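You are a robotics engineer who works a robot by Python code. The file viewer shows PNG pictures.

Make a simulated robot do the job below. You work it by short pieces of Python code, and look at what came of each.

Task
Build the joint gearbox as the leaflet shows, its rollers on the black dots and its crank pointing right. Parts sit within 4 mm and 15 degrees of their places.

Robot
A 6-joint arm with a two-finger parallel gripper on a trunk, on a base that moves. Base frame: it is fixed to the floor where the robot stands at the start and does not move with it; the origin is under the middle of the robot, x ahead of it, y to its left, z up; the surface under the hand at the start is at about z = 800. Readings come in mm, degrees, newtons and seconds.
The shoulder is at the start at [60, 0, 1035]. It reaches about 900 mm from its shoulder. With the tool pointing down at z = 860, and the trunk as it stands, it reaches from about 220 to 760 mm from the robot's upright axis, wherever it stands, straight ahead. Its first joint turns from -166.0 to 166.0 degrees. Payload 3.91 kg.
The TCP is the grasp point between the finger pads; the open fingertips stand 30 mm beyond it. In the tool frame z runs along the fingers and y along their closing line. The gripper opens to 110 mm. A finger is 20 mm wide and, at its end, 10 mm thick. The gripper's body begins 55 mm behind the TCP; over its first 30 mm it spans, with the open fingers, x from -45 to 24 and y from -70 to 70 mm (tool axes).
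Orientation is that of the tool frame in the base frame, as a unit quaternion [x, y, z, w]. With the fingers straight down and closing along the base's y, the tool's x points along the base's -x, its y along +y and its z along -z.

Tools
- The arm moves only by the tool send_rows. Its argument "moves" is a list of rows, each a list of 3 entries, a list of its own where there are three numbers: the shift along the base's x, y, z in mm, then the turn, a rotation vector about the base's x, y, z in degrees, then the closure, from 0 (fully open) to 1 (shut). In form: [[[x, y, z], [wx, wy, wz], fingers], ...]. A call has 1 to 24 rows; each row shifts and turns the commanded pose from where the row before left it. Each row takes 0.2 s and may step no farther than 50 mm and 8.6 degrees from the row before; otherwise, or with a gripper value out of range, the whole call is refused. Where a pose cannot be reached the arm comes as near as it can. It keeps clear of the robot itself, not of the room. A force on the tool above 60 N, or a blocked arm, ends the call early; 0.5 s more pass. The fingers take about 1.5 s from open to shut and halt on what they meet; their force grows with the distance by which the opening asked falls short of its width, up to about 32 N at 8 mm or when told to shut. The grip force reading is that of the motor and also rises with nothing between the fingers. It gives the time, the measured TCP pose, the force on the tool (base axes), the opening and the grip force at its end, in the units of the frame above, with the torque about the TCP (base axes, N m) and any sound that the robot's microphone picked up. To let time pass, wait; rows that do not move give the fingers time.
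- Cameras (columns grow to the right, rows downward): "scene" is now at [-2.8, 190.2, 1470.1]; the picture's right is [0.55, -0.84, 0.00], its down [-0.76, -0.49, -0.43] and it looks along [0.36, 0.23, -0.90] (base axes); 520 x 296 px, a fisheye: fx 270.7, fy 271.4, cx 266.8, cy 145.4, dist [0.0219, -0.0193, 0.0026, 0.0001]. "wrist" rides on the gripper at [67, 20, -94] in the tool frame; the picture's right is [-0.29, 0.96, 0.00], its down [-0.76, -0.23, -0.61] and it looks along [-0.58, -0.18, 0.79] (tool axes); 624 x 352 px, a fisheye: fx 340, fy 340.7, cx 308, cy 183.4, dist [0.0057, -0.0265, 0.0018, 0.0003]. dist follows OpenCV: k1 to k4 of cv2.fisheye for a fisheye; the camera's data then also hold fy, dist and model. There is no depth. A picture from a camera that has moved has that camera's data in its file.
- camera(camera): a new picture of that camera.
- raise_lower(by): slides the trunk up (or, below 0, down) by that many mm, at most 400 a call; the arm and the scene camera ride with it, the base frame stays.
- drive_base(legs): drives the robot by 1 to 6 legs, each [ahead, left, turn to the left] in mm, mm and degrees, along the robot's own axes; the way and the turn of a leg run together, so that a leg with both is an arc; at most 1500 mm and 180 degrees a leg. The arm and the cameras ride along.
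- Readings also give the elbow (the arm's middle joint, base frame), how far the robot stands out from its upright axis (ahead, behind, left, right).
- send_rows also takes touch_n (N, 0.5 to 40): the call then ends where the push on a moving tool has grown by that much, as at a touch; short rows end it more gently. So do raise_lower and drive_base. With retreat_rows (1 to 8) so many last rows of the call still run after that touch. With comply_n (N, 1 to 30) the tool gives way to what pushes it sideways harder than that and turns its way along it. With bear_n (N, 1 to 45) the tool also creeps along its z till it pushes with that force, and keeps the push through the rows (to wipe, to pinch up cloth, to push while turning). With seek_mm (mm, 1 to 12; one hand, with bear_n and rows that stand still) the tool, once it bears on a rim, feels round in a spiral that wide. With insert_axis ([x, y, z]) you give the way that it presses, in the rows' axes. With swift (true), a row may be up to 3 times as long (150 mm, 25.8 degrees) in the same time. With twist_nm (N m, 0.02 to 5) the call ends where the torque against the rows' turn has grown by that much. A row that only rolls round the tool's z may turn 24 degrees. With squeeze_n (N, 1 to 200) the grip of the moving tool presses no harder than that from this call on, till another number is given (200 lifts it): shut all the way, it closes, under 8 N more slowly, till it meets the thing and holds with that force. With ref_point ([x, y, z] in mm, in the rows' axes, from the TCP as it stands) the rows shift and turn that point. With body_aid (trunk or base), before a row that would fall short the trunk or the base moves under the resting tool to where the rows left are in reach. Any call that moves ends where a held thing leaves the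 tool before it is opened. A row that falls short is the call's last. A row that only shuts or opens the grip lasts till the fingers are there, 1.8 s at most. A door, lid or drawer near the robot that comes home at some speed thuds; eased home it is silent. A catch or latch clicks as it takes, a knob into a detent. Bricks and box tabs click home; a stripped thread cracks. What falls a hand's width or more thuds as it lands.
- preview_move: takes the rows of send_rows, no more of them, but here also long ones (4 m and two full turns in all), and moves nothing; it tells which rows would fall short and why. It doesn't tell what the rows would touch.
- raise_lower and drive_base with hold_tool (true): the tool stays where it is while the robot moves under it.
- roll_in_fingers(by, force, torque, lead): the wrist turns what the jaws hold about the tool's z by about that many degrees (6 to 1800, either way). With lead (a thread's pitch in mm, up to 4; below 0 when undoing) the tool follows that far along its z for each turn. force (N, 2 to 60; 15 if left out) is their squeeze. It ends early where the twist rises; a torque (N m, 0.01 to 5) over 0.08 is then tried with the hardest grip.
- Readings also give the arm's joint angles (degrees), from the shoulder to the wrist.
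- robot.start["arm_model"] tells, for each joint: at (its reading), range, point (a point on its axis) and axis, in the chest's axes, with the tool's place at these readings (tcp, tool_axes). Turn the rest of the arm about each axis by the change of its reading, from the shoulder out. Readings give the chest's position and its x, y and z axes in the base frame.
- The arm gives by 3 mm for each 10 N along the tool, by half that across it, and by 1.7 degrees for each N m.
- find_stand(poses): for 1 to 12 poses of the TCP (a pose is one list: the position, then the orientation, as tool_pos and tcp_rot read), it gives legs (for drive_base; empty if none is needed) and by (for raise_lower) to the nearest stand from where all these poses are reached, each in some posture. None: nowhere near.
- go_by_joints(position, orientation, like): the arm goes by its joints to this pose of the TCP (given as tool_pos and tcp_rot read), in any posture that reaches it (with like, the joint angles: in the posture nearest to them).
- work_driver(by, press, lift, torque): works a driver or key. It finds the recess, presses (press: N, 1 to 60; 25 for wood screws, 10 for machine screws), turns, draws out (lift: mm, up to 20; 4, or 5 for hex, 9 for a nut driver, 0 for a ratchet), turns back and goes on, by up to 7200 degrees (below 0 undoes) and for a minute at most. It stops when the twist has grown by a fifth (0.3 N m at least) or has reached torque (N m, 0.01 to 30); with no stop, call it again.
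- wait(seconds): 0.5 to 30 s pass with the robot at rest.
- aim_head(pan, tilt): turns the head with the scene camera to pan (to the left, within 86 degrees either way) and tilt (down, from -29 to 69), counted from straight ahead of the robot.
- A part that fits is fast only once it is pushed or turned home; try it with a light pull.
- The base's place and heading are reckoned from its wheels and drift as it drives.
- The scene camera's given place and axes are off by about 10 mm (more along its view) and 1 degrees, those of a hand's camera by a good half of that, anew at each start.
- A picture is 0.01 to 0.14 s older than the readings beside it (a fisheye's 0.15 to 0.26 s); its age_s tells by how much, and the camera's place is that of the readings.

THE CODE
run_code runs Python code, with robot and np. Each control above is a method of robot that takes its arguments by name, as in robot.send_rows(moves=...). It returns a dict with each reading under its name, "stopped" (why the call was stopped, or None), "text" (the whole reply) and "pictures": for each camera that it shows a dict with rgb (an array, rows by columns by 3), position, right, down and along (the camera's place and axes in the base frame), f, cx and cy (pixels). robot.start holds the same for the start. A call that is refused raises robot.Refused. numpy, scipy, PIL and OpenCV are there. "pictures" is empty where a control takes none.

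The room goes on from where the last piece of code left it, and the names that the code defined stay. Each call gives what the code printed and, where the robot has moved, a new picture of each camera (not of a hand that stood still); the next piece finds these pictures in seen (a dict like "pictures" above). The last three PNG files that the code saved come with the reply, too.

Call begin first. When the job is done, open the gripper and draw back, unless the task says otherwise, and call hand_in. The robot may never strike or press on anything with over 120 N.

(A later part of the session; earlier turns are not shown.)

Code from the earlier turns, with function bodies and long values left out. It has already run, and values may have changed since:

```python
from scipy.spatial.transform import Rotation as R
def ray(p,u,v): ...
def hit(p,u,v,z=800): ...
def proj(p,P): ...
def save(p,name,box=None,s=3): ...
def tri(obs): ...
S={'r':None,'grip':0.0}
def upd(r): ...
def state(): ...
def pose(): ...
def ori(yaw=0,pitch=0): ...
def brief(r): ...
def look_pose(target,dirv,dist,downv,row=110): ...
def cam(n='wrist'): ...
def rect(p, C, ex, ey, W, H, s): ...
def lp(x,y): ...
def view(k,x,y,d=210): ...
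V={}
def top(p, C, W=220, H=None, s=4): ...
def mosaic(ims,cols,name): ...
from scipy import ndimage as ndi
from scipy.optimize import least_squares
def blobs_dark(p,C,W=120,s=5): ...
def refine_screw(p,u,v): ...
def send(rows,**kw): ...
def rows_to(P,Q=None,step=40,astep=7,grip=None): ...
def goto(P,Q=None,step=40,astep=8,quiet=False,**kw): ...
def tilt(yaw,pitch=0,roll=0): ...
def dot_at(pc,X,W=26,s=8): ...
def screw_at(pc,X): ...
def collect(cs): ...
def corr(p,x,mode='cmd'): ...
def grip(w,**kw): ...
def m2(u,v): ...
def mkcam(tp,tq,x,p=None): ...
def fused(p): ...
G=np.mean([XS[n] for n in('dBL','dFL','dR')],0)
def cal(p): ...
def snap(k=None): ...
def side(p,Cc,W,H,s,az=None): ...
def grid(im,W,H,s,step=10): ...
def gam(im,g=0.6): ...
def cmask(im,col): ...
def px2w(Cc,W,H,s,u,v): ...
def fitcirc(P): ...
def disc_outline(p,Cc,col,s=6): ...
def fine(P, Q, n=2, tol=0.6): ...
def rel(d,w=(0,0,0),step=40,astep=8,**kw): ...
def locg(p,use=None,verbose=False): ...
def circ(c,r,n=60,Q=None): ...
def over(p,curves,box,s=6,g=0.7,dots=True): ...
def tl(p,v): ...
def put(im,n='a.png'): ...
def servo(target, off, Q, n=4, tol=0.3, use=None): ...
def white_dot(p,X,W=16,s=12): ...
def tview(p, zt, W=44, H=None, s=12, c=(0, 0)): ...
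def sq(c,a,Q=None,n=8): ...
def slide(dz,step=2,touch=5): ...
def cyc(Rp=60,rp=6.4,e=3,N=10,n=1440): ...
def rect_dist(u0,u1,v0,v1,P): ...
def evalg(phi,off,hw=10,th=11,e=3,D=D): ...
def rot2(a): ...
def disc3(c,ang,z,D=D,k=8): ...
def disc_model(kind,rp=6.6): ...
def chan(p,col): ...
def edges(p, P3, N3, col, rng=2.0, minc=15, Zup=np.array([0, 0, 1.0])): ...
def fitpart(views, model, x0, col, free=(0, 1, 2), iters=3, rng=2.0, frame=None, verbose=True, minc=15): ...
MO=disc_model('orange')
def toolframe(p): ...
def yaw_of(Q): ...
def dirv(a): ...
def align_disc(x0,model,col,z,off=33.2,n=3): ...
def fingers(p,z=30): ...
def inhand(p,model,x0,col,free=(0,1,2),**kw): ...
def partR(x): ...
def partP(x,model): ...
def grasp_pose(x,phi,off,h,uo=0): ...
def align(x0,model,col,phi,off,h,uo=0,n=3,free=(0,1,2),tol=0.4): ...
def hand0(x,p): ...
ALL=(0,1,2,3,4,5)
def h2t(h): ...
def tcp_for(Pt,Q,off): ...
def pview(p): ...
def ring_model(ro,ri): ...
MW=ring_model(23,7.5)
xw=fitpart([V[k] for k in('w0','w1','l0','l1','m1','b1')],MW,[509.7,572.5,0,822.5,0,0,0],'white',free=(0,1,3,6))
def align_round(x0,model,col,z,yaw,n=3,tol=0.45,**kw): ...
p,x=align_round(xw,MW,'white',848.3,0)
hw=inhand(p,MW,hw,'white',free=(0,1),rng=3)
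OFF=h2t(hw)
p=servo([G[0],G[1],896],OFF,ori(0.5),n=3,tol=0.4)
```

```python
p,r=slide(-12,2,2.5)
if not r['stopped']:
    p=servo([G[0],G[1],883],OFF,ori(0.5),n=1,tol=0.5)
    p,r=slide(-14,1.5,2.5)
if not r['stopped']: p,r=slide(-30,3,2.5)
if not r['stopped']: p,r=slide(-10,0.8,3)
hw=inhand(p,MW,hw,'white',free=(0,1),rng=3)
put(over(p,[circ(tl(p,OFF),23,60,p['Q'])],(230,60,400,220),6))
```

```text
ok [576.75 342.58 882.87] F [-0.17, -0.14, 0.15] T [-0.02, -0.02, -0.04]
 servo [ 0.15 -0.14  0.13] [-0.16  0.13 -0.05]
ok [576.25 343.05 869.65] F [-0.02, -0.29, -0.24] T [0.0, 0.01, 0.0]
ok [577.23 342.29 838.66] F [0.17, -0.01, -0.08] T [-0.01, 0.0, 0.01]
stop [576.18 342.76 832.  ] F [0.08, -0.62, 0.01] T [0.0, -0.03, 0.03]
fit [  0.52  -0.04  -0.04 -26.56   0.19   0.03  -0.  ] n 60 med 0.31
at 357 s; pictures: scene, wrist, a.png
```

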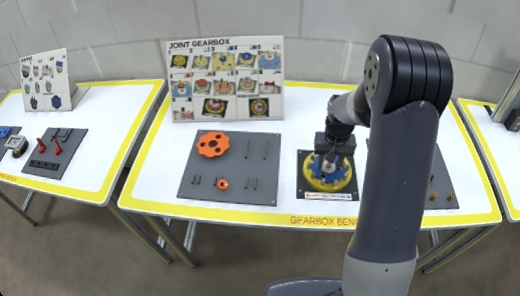

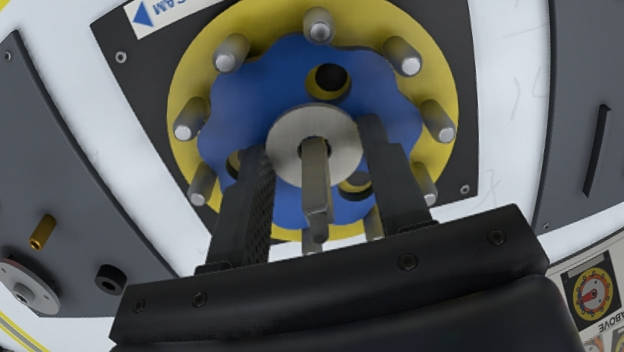

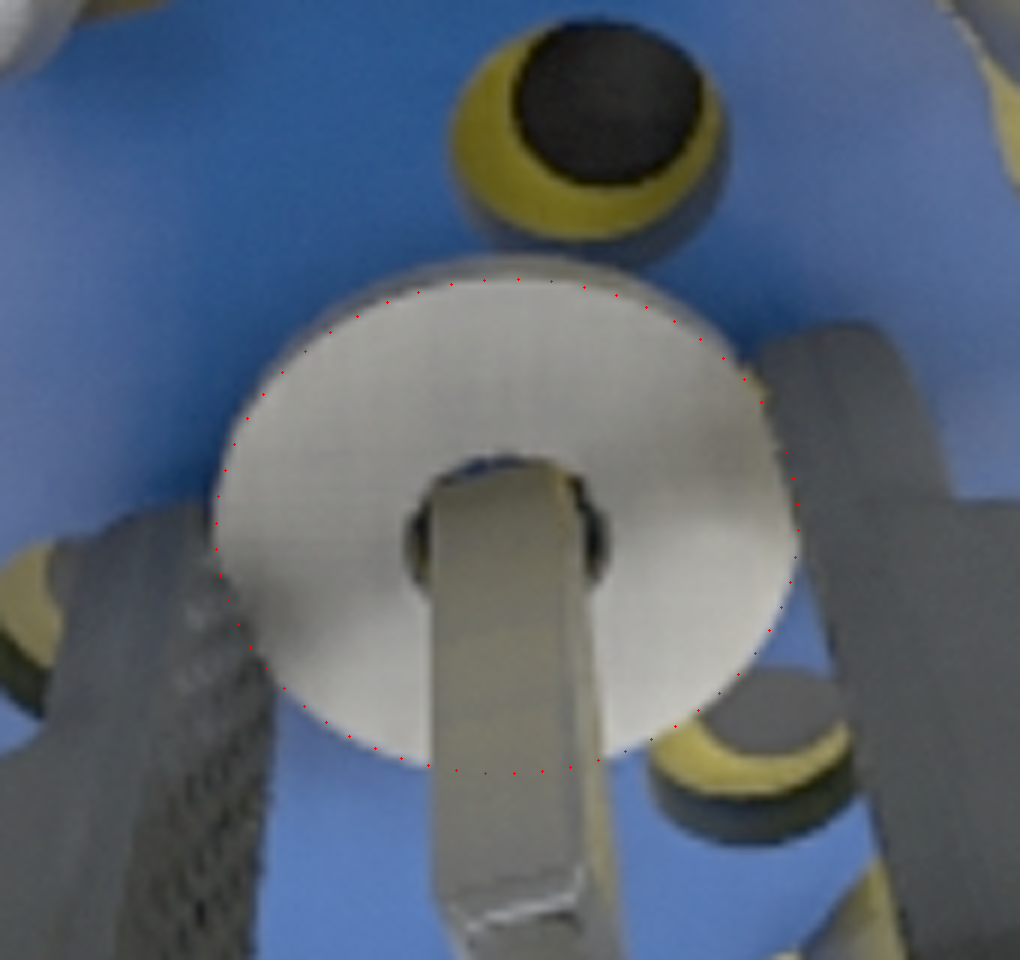

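```python
brief(grip(52)); brief(rel([0,0,75],step=20))
goto([520,600,930],ori(0),quiet=True); grip(60)
OC=np.array([496,651,821.])
goto([496,648,880],tilt(0,-10,20),quiet=True); snap('o0')
goto([496,651,880],ori(90,10),quiet=True); snap('o1')
goto([496,651,880],ori(170,0),quiet=True); snap('o2')
ims=[]
for k in('o0','o1','o2'):
    u,v=proj(V[k],OC)[0].round().astype(int); box=(u-40,v-40,u+40,v+40); print(k,box)
    ims.append(over(V[k],[],box,6,g=.8))
mosaic(ims,3,'a.png')
```

```text
pos [575.8 341.9 859.2] zyx [ 0.57 -0.11 -0.  ] F [0.0, 0.1, -0.3] T [-0.02, 0.02, 0.03] w 51.9 gf 0.1 stop None t 358.0
pos [577.7 343.6 933.2] zyx [ 0.57 -0.23 -0.  ] F [-0.1, -0.4, 0.4] T [0.02, -0.01, 0.01] w 51.9 gf 0.0 stop None t 359.2
o0 (np.int64(246), np.int64(102), np.int64(326), np.int64(182))
o1 (np.int64(268), np.int64(65), np.int64(348), np.int64(145))
o2 (np.int64(271), np.int64(80), np.int64(351), np.int64(160))
at 370 s; pictures: scene, wrist, a.png
```

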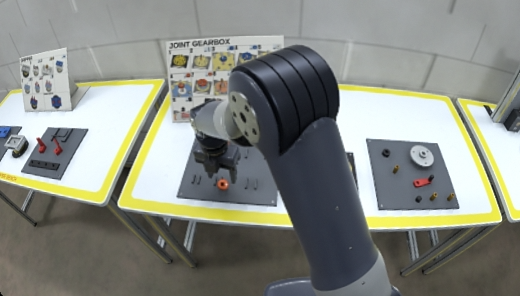

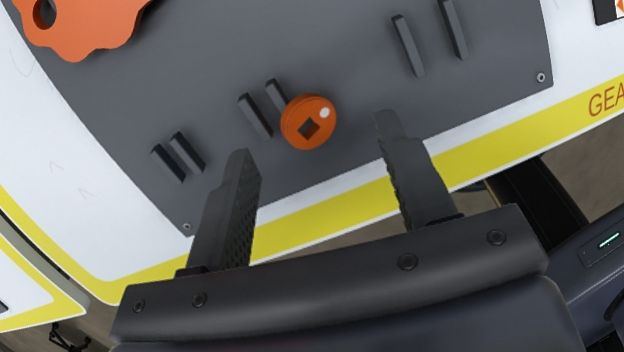

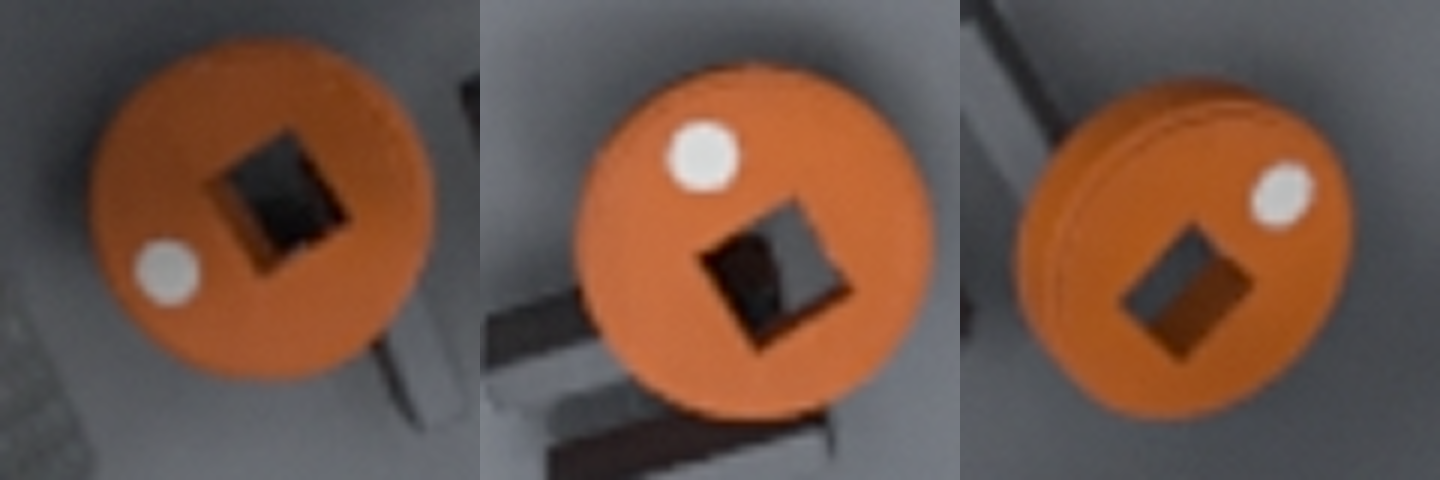

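```python
CP=np.array([[9.4,0,0],[2.2,5.2,0],[2.2,-5.2,0],[-8.2,5.2,0],[-8.2,-5.2,0]])
def un(box,s,ox,pts): return (np.array(pts,float)-[ox,0]+.5)/s-.5+box
ob={'o0':un((246,102),6,0,[(167,272),(265,277),(205,183),(352,217),(290,128)]),
'o1':un((268,65),6,480,[(703,157),(696,257),(796,196),(758,354),(853,291)]),
'o2':un((271,80),6,960,[(1282,195),(1194,221),(1255,284),(1119,301),(1184,363)]),
'm1':un((190,50),6,0,[(145,470),(231,497),(173,421),(299,487),(245,410)])}
def res(y):
    P3=partR(y).apply(CP)+[y[0],y[1],y[3]]; sh=y[6:].reshape(-1,3)
    return np.concatenate([(proj(V[k],P3+s)-uv).ravel()/.25 for (k,uv),s in zip(ob.items(),sh)]+[y[6:]/.6])
s_=least_squares(res,np.r_[[496,651,-85,821,20,0],np.zeros(12)]); xo=np.r_[s_.x[:6],0]; print(xo.round(2),s_.cost,s_.x[6:].round(1))
Ro=partR(xo); n=Ro.apply([0,0,1]); print('normal',n,np.degrees(np.arccos(n[2])),np.degrees(np.arctan2(n[1],n[0])))
oc=np.array([xo[0],xo[1],xo[3]]); bot=circ(oc-8*n,16,360,Ro); print('lowest',bot[bot[:,2].argmin()])
put(over(V['o2'],[circ(oc,15,60,Ro),circ(oc-8*n,16,60,Ro)],(230,60,360,170),7))
put(grid(gam(top(V['o2'],[505,660,818],70,70,10)),70,70,10,5),'b.png')
```

```text
[493.67 652.11 -77.56 821.32  24.65 -11.93   0.  ] 46.10668666519509 [ 0.2  0.6  0.1 -0.5  0.1 -0.1 -0.4 -0.6 -0.1  0.7 -0.1  0. ]
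normal [-0.20037783 -0.41396527  0.8879648 ] 27.381391856304024 -115.82907229968282
lowest [489.12556808 642.6136403  806.85400032]
at 370 s; pictures: a.png, b.png
```

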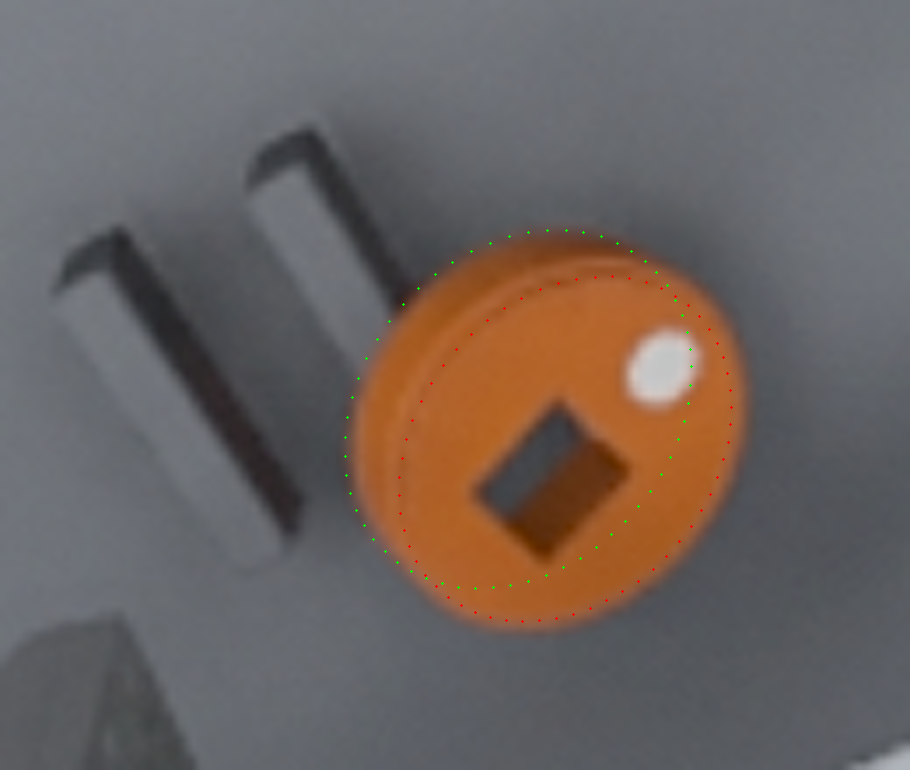

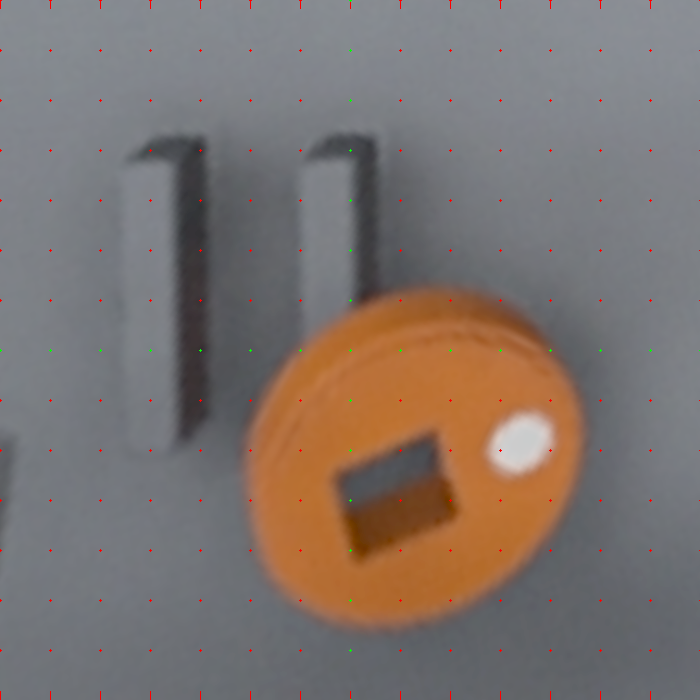

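```python
ds=np.array([n[0],n[1],0]); ds-=n*(ds@n); ds/=np.linalg.norm(ds); dl=Ro.inv().apply(ds); phi=np.degrees(np.arctan2(dl[1],dl[0]))+180; print(phi)
P,Q=grasp_pose(xo,phi,0,55); print(P,robot.preview_move(moves=rows_to(P,Q))['text'])
grip(46)
goto([494,651,895],ori(80),quiet=True)
goto(P,Q); p=snap('o3'); print(S['r']['joint angles'])
P,Q=grasp_pose(xo,phi,0,36); goto(P,Q,step=8); p=snap('o4')
put(over(p,[circ(oc,15,60,Ro),Ro.apply(CP)+oc,fingers(p,30)],(240,70,390,190),8))
```

```text
141.73130220467485
[482.65081516 629.34167292 870.15433568] every row is in reach
pos [482.5 629.4 869. ] zyx [ 63.85 -27.12   0.  ] F [0.5, -0.1, -0.2] T [0.02, -0.05, -0.01] w 45.5 gf 0.1 stop None t 375.1
[-34.3, 39.2, 0.0, 102.8, 44.0, 19.1, -69.3]
pos [487.5 637.8 852.9] zyx [ 64.22 -27.01  -0.02] F [-0.4, -0.5, 0.0] T [0.01, 0.0, -0.01] w 45.5 gf 0.1 stop None t 376.4
at 377 s; pictures: scene, wrist, a.png
```

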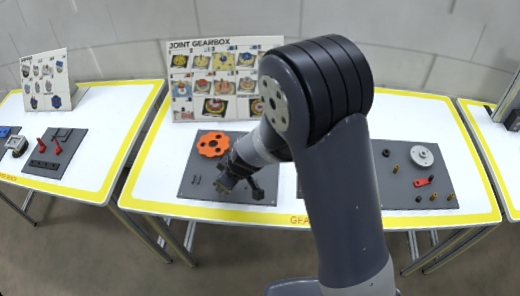

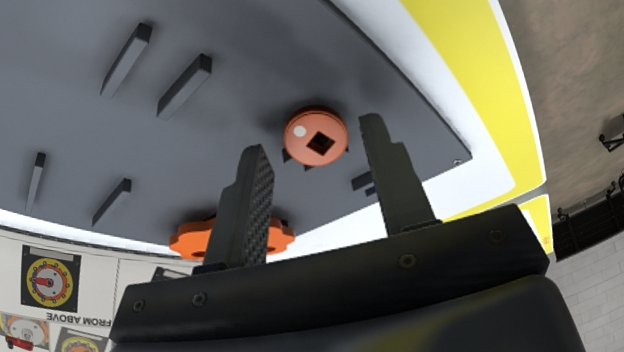

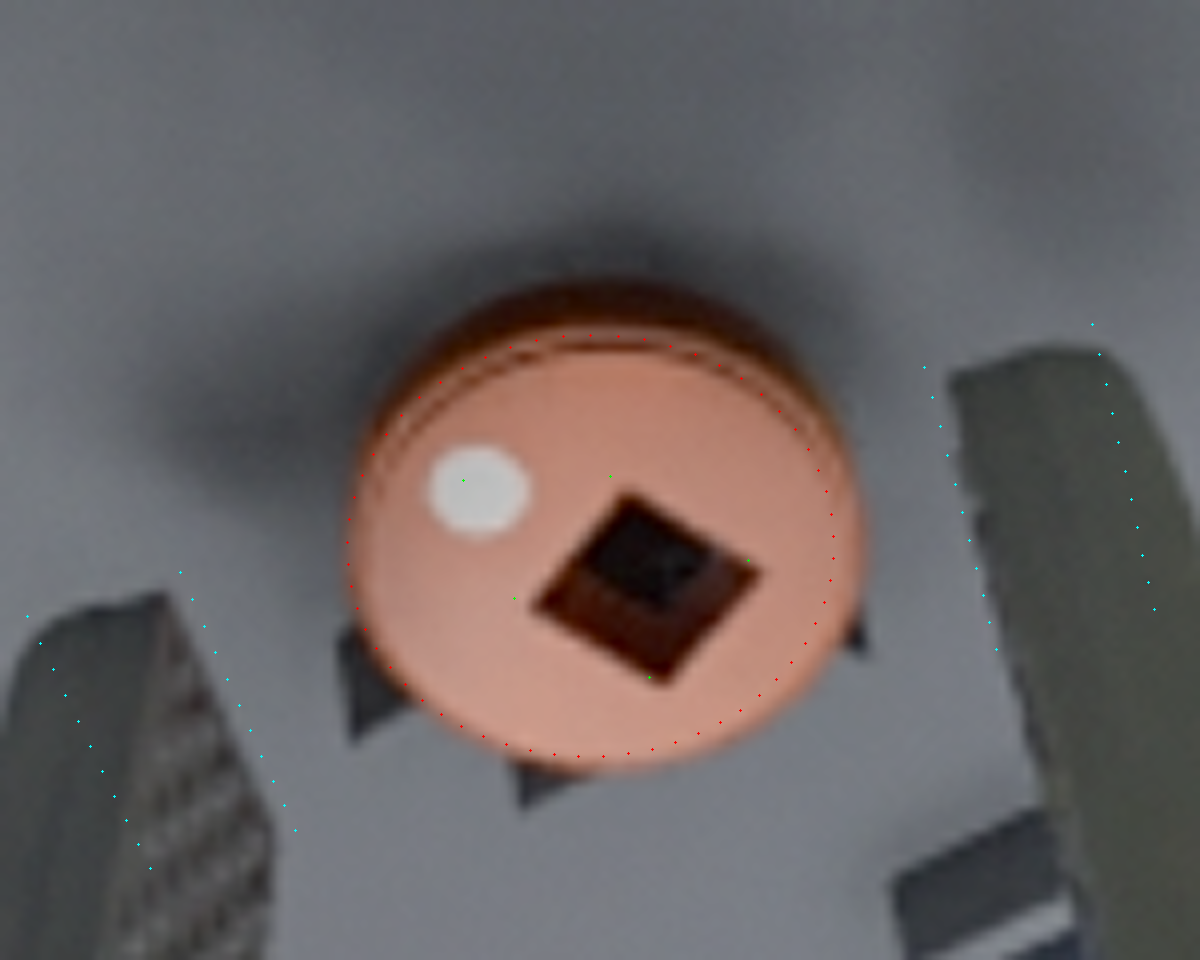

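```python
ob['o4']=un((240,70),8,0,[(479,491),(628,489),(528,607),(765,574),(663,688)])
s_=least_squares(res,np.r_[xo[:6],np.zeros(15)]); xo=np.r_[s_.x[:6],0]; print(xo.round(2),s_.cost,s_.x[6:].round(1))
xo2=xo.copy(); xo2[[0,1,3]]+=s_.x[-3:]
Ro=partR(xo); n=Ro.apply([0,0,1]); print('normal',np.degrees(np.arccos(n[2])),np.degrees(np.arctan2(n[1],n[0])))
P,Q=grasp_pose(xo2,phi,0,32); e=P-p['T']; ew=(Q*p['Q'].inv()).as_rotvec(degrees=True); print(e,ew)
rel(e,ew)
brief(rel(Q.apply([0,0,8.3]),step=1.5,touch_n=3))
p=snap('o5'); print(S['r']['mean force'],p['Q'].inv().apply(np.array([xo[0],xo[1],xo[3]])-p['T']))
put(grid(gam(tview(p,23.7,50,50,14)),50,50,14,5))
```

```text
[494.29 653.07 -66.4  820.29   9.78  37.57   0.  ] 8249.631841330976 [-0.6 -0.4  1.9 -1.1 -1.2  1.5 -2.  -1.1 -1.3  1.5 -1.7 -0.4  2.2  4.4 -1.7]
normal 38.82351498506949 -14.58775019272045
[28.9234956  14.61652398 -9.69456539] [-11.36793991  44.8074051   19.77565107]
pos [517.8 647.1 851.6] zyx [75.28  0.73 38.3 ] F [-0.2, -1.4, 4.6] T [-0.01, -0.05, 0.0] w 45.2 gf 0.1 stop stopped in row 2: the force on the tool changed by as much as was asked; the commanded pose now lies on the row's line, as far along as the tool got t 379.6
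[-0.27, -0.79, 4.41] [-0.6657207   0.79653922 39.69513413]
at 380 s; pictures: scene, wrist, a.png
```

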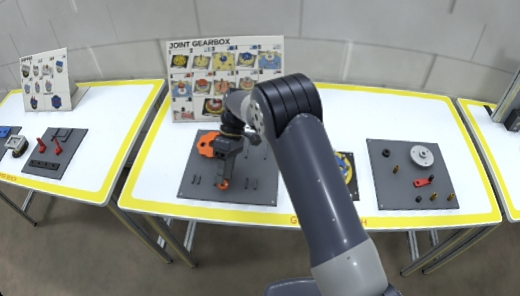

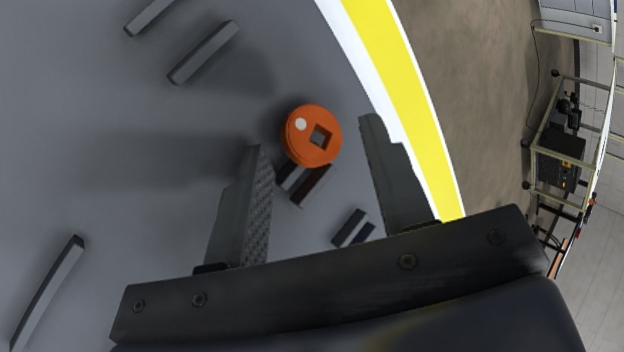

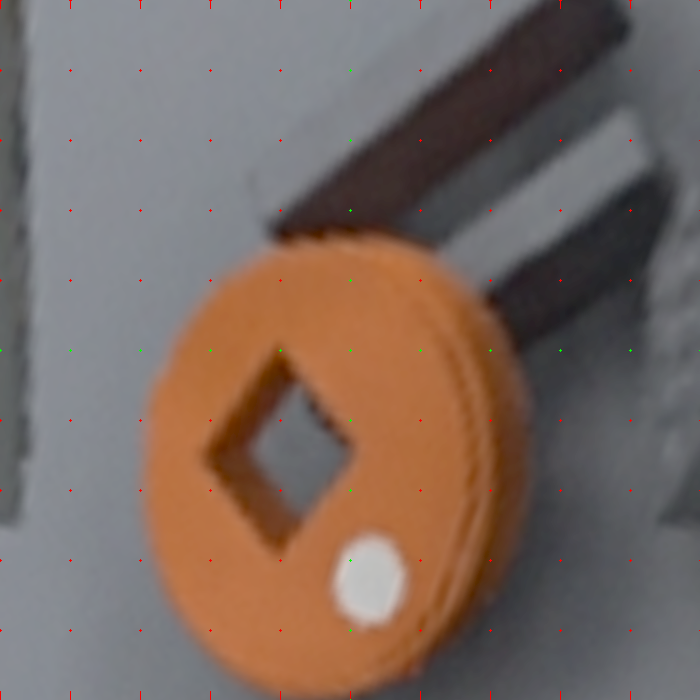

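```python
brief(rel([0,0,30],step=10))
ob['o4']=un((240,70),8,0,[(479,491),(528,607),(628,489),(663,688),(765,574)])
s_=least_squares(res,np.r_[[493.67,652.11,-77.56,821.32,24.65,-11.93],np.zeros(15)]); xo=np.r_[s_.x[:6],0]; print(xo.round(2),s_.cost,s_.x[6:].round(1))
assert s_.cost<150
Ro=partR(xo); n=Ro.apply([0,0,1]); oc=xo[[0,1,3]]; print('normal',np.degrees(np.arccos(n[2])),np.degrees(np.arctan2(n[1],n[0])))
P,Q=grasp_pose(xo,phi,0,60); goto(P,Q,step=15,astep=6)
P,Q=grasp_pose(xo,phi,0,33); goto(P,Q,step=8); p=snap('o6')
put(over(p,[circ(oc,15,60,Ro),Ro.apply(CP)+oc,fingers(p,30)],(240,70,390,190),8))
```

```text
pos [518.6 648.1 878.5] zyx [75.1   0.43 38.16] F [0.5, 0.4, 0.3] T [-0.01, -0.01, 0.0] w 45.7 gf 0.1 stop None t 381.2
[493.5  652.24 -77.61 821.65  24.69 -11.36   0.  ] 49.65867034660255 [ 0.3  0.5  0.1 -0.3 -0.1 -0.3 -0.2 -0.8 -0.3  0.6 -0.1 -0.1 -0.3  0.6  0.6]
normal 27.182460259783767 -114.70888577611854
pos [481.1 628.  873.9] zyx [ 63.75 -27.21   0.39] F [-0.2, -0.1, -0.7] T [0.01, -0.02, 0.0] w 45.7 gf 0.1 stop None t 383.5
pos [486.2 640.  850.2] zyx [ 63.85 -27.1    0.43] F [0.9, 1.1, 0.1] T [-0.01, 0.04, -0.01] w 45.7 gf 0.0 stop None t 384.7
at 385 s; pictures: scene, wrist, a.png
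```

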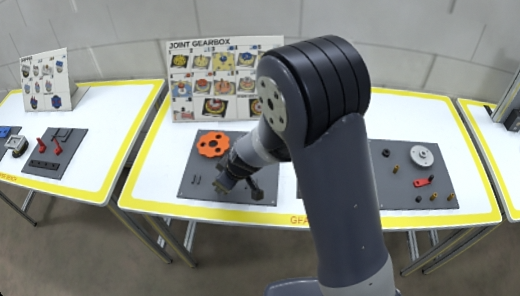

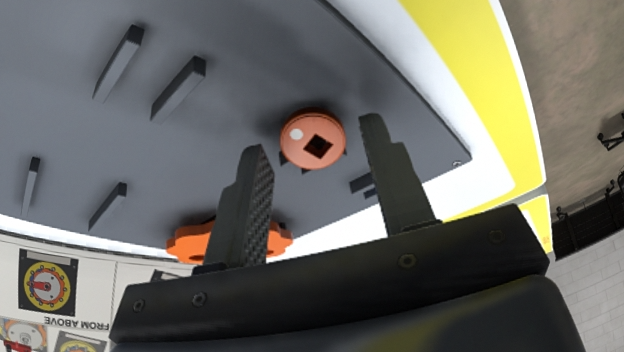

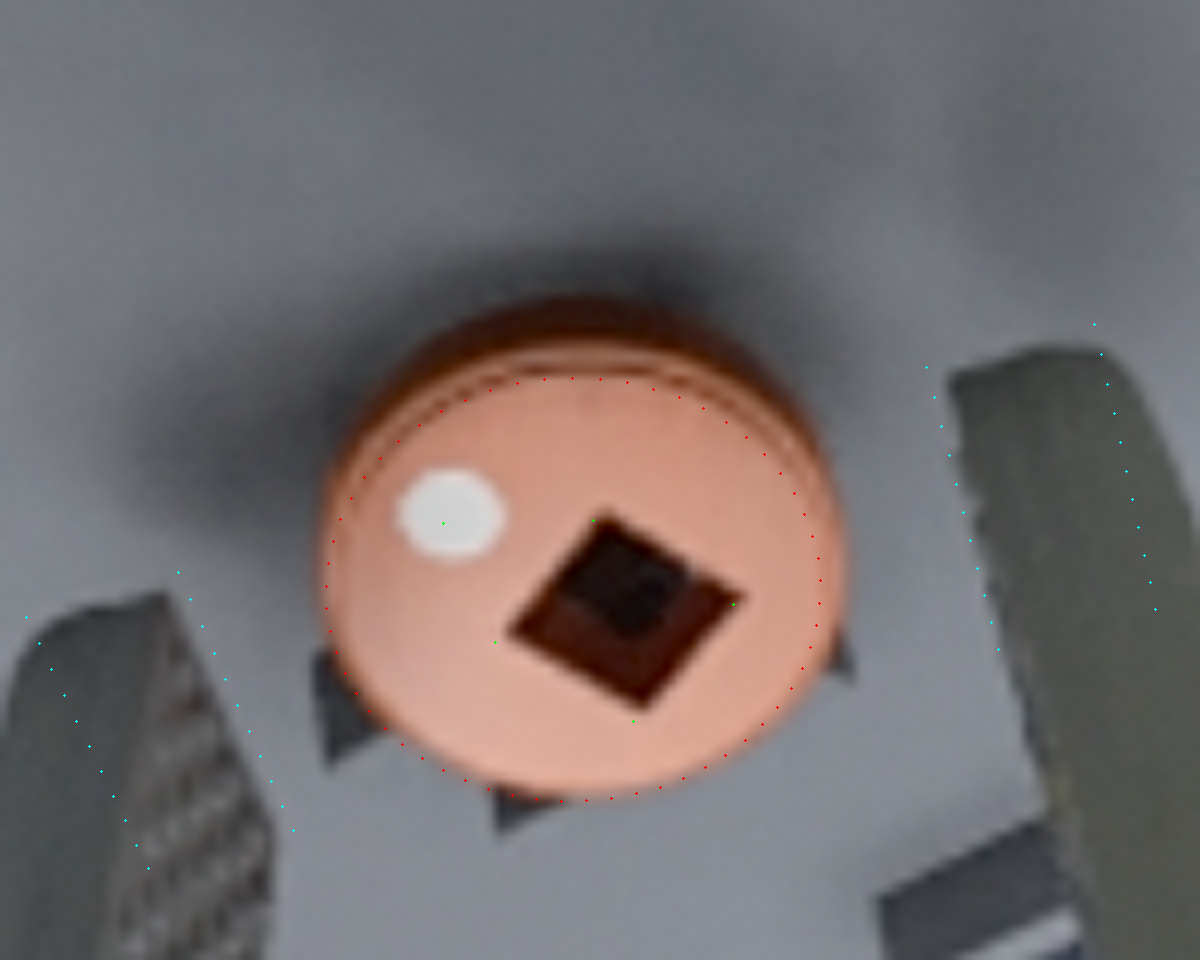

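```python
def dot_tool(p,zt,c,W=14,s=12):
    im=tview(p,zt,W,W,s,c).astype(float); v=ndi.gaussian_filter(im.min(2),1.5); m=v>(np.percentile(v,40)+np.percentile(v,95))/2
    lab,nn=ndi.label(m); i=np.argmax(np.bincount(lab.ravel())[1:])+1; ys,xs=np.nonzero(lab==i)
    return np.array([c[0]+(ys.mean()+.5)/s-W/2,c[1]-((xs.mean()+.5)/s-W/2),zt])
def cam_err(p):
    c=p['Q'].inv().apply(oc-p['T']); d=p['Q'].inv().apply(oc+Ro.apply(CP[0])-p['T']); dm=dot_tool(p,d[2],d[:2]); return c+dm-d
c=cam_err(p); print(c)
assert np.linalg.norm(c[:2])<3
rel(p['Q'].apply([c[0],c[1],0]))
brief(rel(p['Q'].apply([0,0,c[2]-23.6]),step=1.5,touch_n=3))
p=snap('o7'); c=cam_err(p); print(c,S['r']['mean force'])
put(grid(gam(tview(p,c[2],50,50,14)),50,50,14,5))
```

```text
[ 0.2778698  -0.53374141 31.81466098]
pos [489.6 642.2 844.1] zyx [ 63.85 -27.1    0.43] F [-0.8, -0.4, -0.3] T [-0.01, 0.03, -0.02] w 45.7 gf 0.1 stop None t 386.9
[-0.2424826   0.35163195 24.62414694] [0.27, -0.12, -0.03]
at 387 s; pictures: scene, wrist, a.png
```

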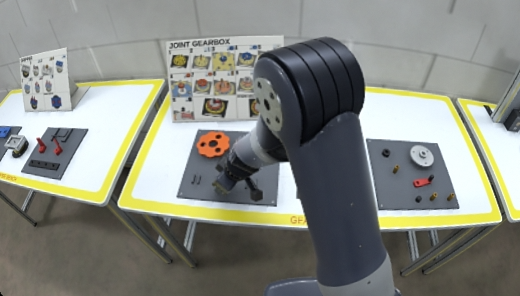

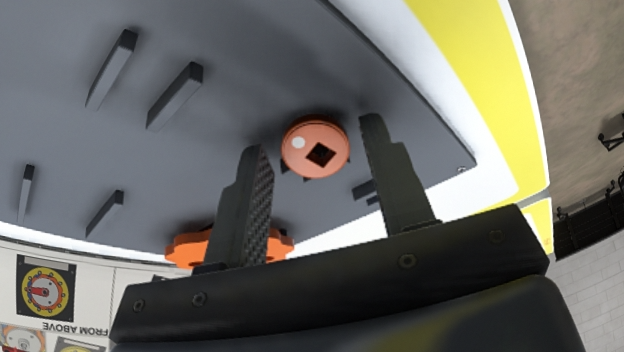

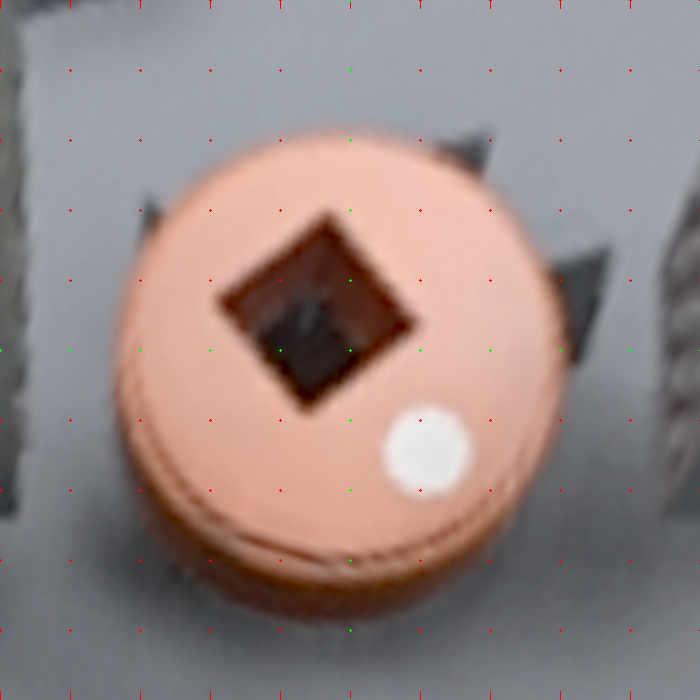

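```python
brief(rel(p['Q'].apply([-0.2,0.3,1.2]),step=0.7,touch_n=3))
for w_ in(35,30.5,25):
    grip(w_); p=snap(); print(p['w'],S['r']['finger_force'],S['r']['mean force'])
c=cam_err(p); print(c); a=grid(gam(tview(p,c[2],50,50,12)),50,50,12,5)
brief(rel(p['Q'].apply([0,0,-15]),step=3)); rel([0,0,25],step=10)
p=snap('o8'); zo=c[2]
mosaic([a,grid(gam(tview(p,zo,50,50,12)),50,50,12,5)],2,'a.png')
```

```text
pos [490.5 643.8 842.1] zyx [ 63.99 -27.17   0.49] F [-0.1, -0.4, 0.4] T [-0.02, 0.01, -0.01] w 45.7 gf 0.0 stop None t 388.3
35.5 0.1 [0.29, 0.16, -0.38]
31.4 3.4 [-0.16, 0.2, 0.2]
30.8 18.9 [0.44, 0.38, 0.32]
[ 0.2110971   0.08669195 21.78395997]
pos [486.2 637.  855.7] zyx [ 64.21 -27.21   0.28] F [0.1, 0.3, -0.8] T [0.0, 0.03, -0.01] w 30.8 gf 19.1 stop None t 393.3
at 395 s; pictures: scene, wrist, a.png
```

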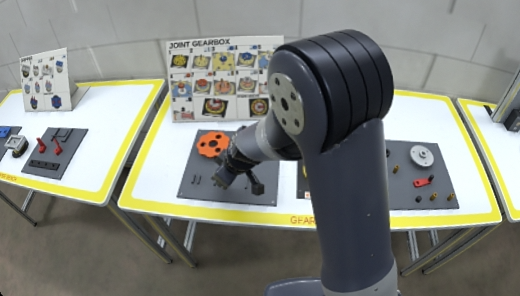

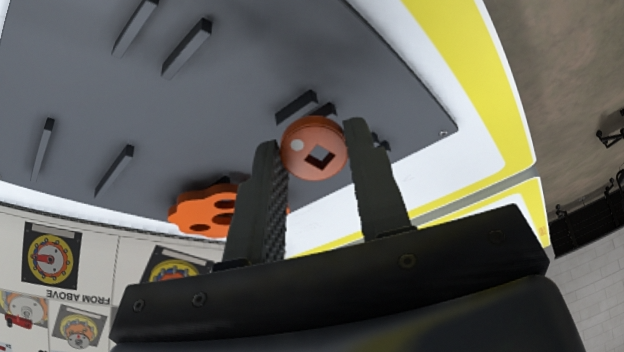

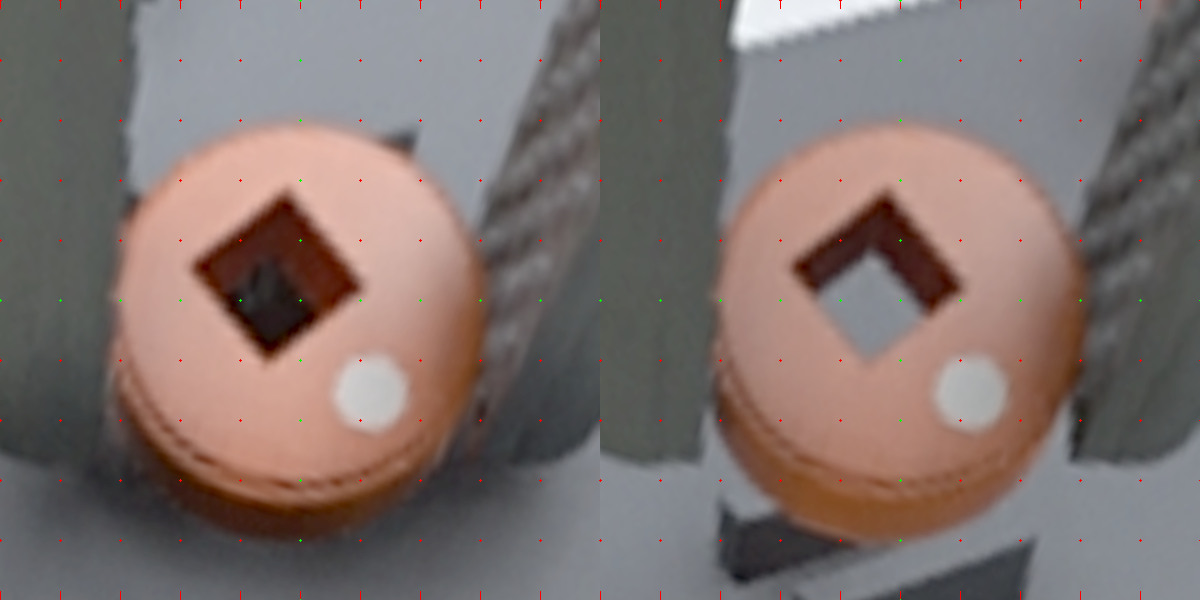

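```python
OFF=np.array([-2.35,1.8,22.4]); Qo=ori(-128)
goto([500,620,940],ori(40),step=25,quiet=True)
goto([540,480,950],ori(-50),step=25,quiet=True)
goto(tcp_for([G[0],G[1],920],Qo,OFF),Qo,step=25); print(S['r']['joint angles'])
goto(tcp_for([G[0],G[1],900],Qo,OFF),Qo,step=10,quiet=True)
p=servo([G[0],G[1],899],OFF,Qo,n=3,tol=0.5)
Qs=R.from_euler('z',0.5,degrees=True)
def cview(p,box=(270,90,370,190),s=8): return over(p,[circ([G[0],G[1],886],3,20),sq(tl(p,OFF),10.4,Qs),sq([G[0],G[1],874],9.6,Qs),sq([G[0],G[1],832],9.6,Qs)],box,s)
put(cview(p,(260,70,380,190)))
```

```text
pos [576.4 347.2 942.1] zyx [-128.15   -0.46   -0.1 ] F [-0.6, 0.1, 0.6] T [0.01, -0.02, -0.02] w 30.8 gf 18.7 stop None t 401.4
[-2.6, 35.4, 0.0, 86.2, -0.3, 58.7, 131.0]
 servo [0.46 0.51 0.55] [ 0.26 -0.36  0.07]
 servo [-0.33  0.18  0.04] [ 0.17 -0.35  0.1 ]
at 404 s; pictures: scene, wrist, a.png
```

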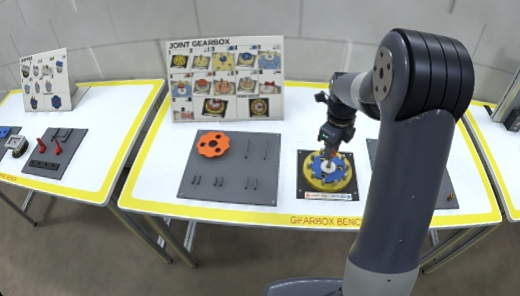

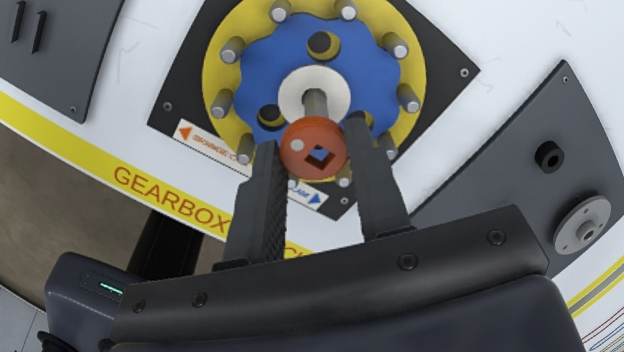

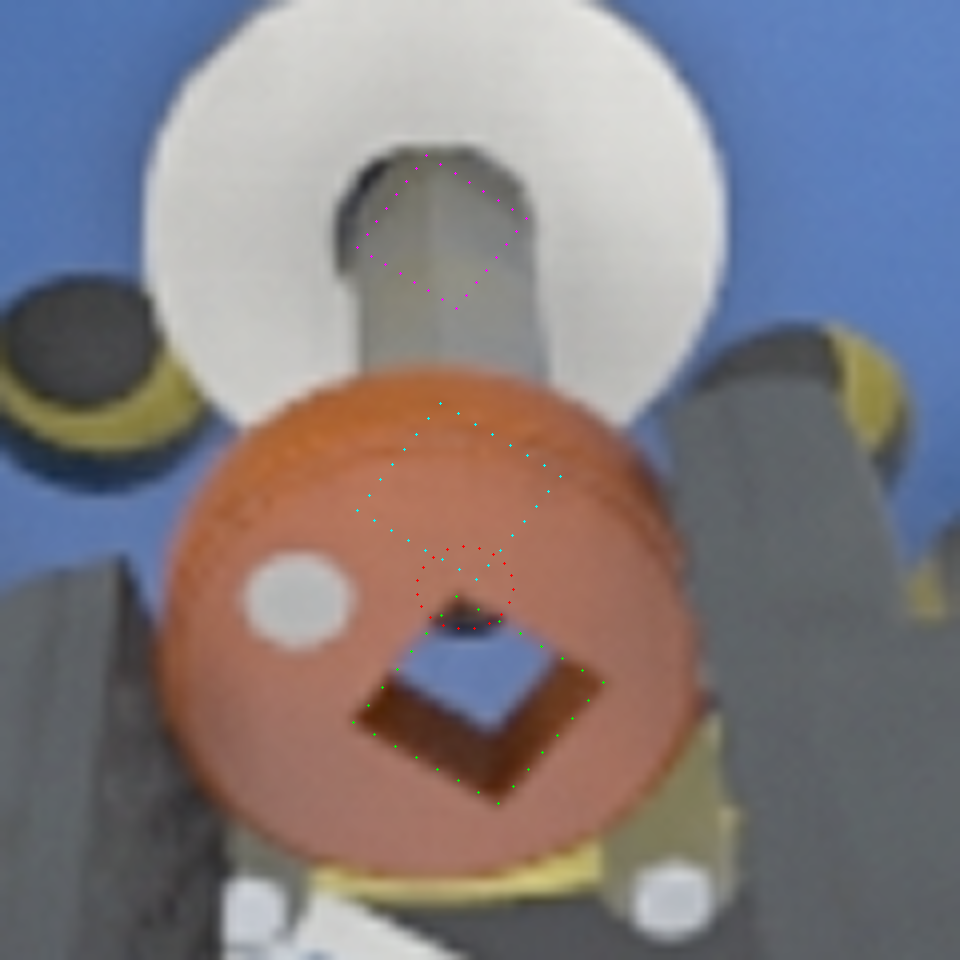

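```python
p,r=slide(-13,3,3)
p=servo([G[0],G[1],885.5],OFF,Qo,n=2,tol=0.35)
a=cview(p,(280,100,360,190))
p,r=slide(-12,1,3)
mosaic([a,cview(p,(280,100,360,190))],2,'a.png')
```

```text
ok [576.71 343.09 885.69] F [-0.06, -0.04, -0.16] T [-0.01, 0.01, 0.01]
 servo [ 0.18 -0.61 -0.24] [ 0.29 -0.38  0.09]
 servo [-0.11  0.5   0.43] [-0.33  0.08  0.08]
 servo [0.16 0.1  0.03] [-0.33  0.07  0.08]
ok [577.29 341.84 873.98] F [-0.39, 0.36, -0.49] T [0.0, 0.02, 0.01]
at 412 s; pictures: scene, wrist, a.png
```

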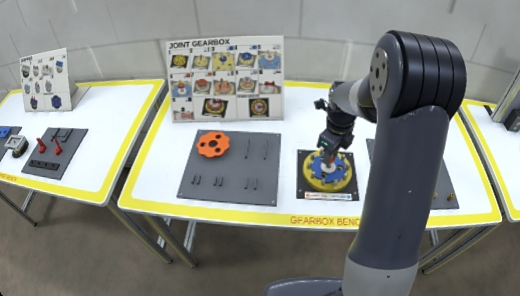

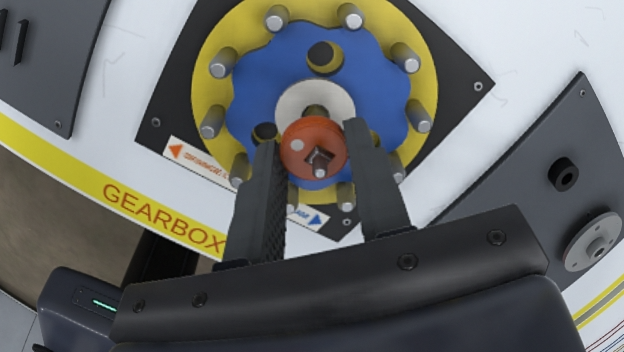

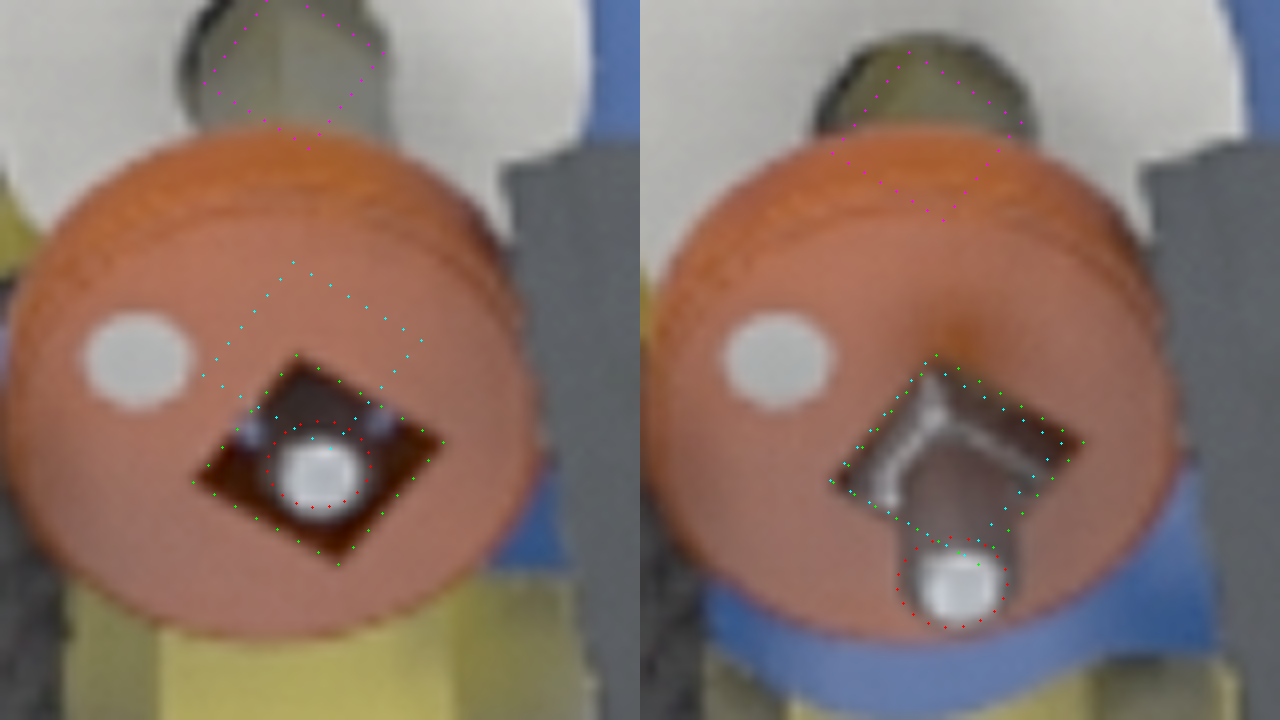

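```python
rel([-0.3,0.3,0])
p,r=slide(-27,3,4)
if not r['stopped']: p,r=slide(-11,0.8,5)
put(cview(p,(240,70,400,210),6))
```

```text
ok [576.27 342.95 847.06] F [-0.16, -0.34, -0.07] T [-0.03, -0.01, -0.02]
stop [576.31 343.45 839.94] F [0.4, -1.68, -0.24] T [-0.04, -0.03, 0.0]
at 419 s; pictures: scene, wrist, a.png
```

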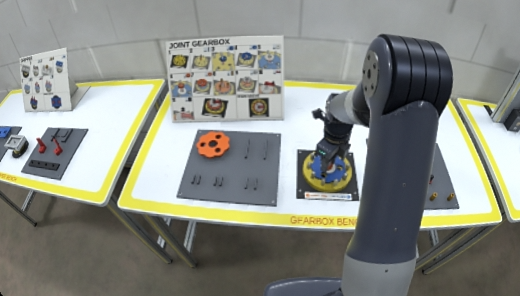

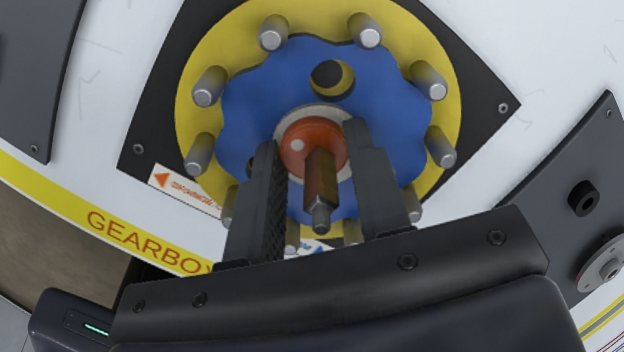

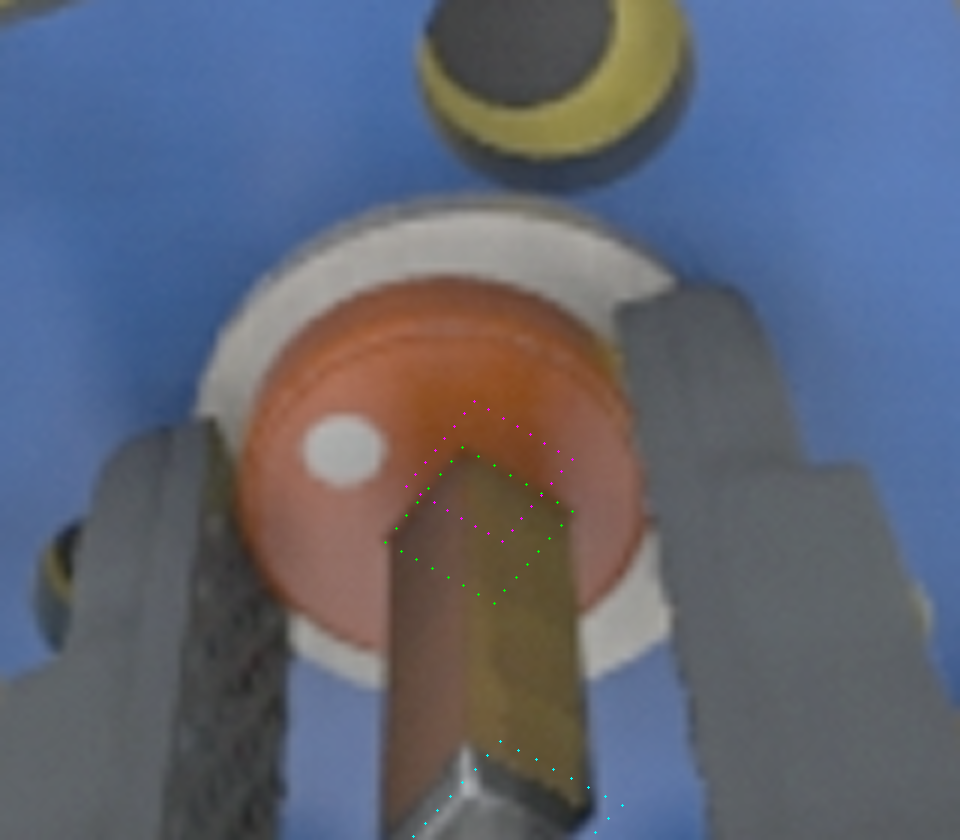

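```python
rel([0.4,-0.8,0.2]); brief(grip(40)); brief(rel([0,0,70],step=20))
goto([G[0]+10,G[1],940],ori(-20,-15),quiet=True); p=locg(snap('a4'),verbose=True)
put(grid(gam(top(p,[G[0],G[1],840],60,60,12)),60,60,12,5))
grip(110)
goto([650,690,940],ori(0),quiet=True)
xd=np.array([643.3,715.3,160.6,826.2,0,0,-.25])
P,Q=grasp_pose(xd,-162,20.5,65,0.7); goto(P,Q); snap('d0')
xd=fitpart([V[k] for k in('l2','l3','d0')],MO,xd,'orange',free=(0,1,2))
x=fitpart([V['d0']],MO,xd,'orange',free=ALL)
put(over(V['d0'],[partP(x,MO)],(180,0,450,190),4),'b.png')
```

```text
pos [578.1 346.6 862. ] zyx [-127.95   -0.05    0.1 ] F [-1.2, -0.6, 0.1] T [0.03, 0.0, 0.02] w 39.7 gf 0.2 stop None t 420.1
pos [577.4 346.  931.2] zyx [-127.95   -0.05    0.1 ] F [0.4, 0.3, 0.3] T [-0.01, -0.02, 0.0] w 39.7 gf 0.1 stop None t 421.4
locg ['dFL', 'dR', 'sBL', 'sBR', 'sFR'] [-0.23  0.06 -0.1   0.02 -0.    0.01] cost 0.5
pos [666.  714.7 889.2] zyx [-1.03  0.23 -0.23] F [-0.4, -0.1, -0.2] T [-0.01, 0.02, 0.01] w 109.8 gf 0.0 stop None t 429.7
fit [643.68 715.22 160.44 826.2    0.     0.    -0.25] n 643 med 0.41
fit [643.99 714.91 160.48 825.57   0.02   0.43  -0.25] n 229 med 0.19
at 430 s; pictures: scene, wrist, a.png, b.png
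```

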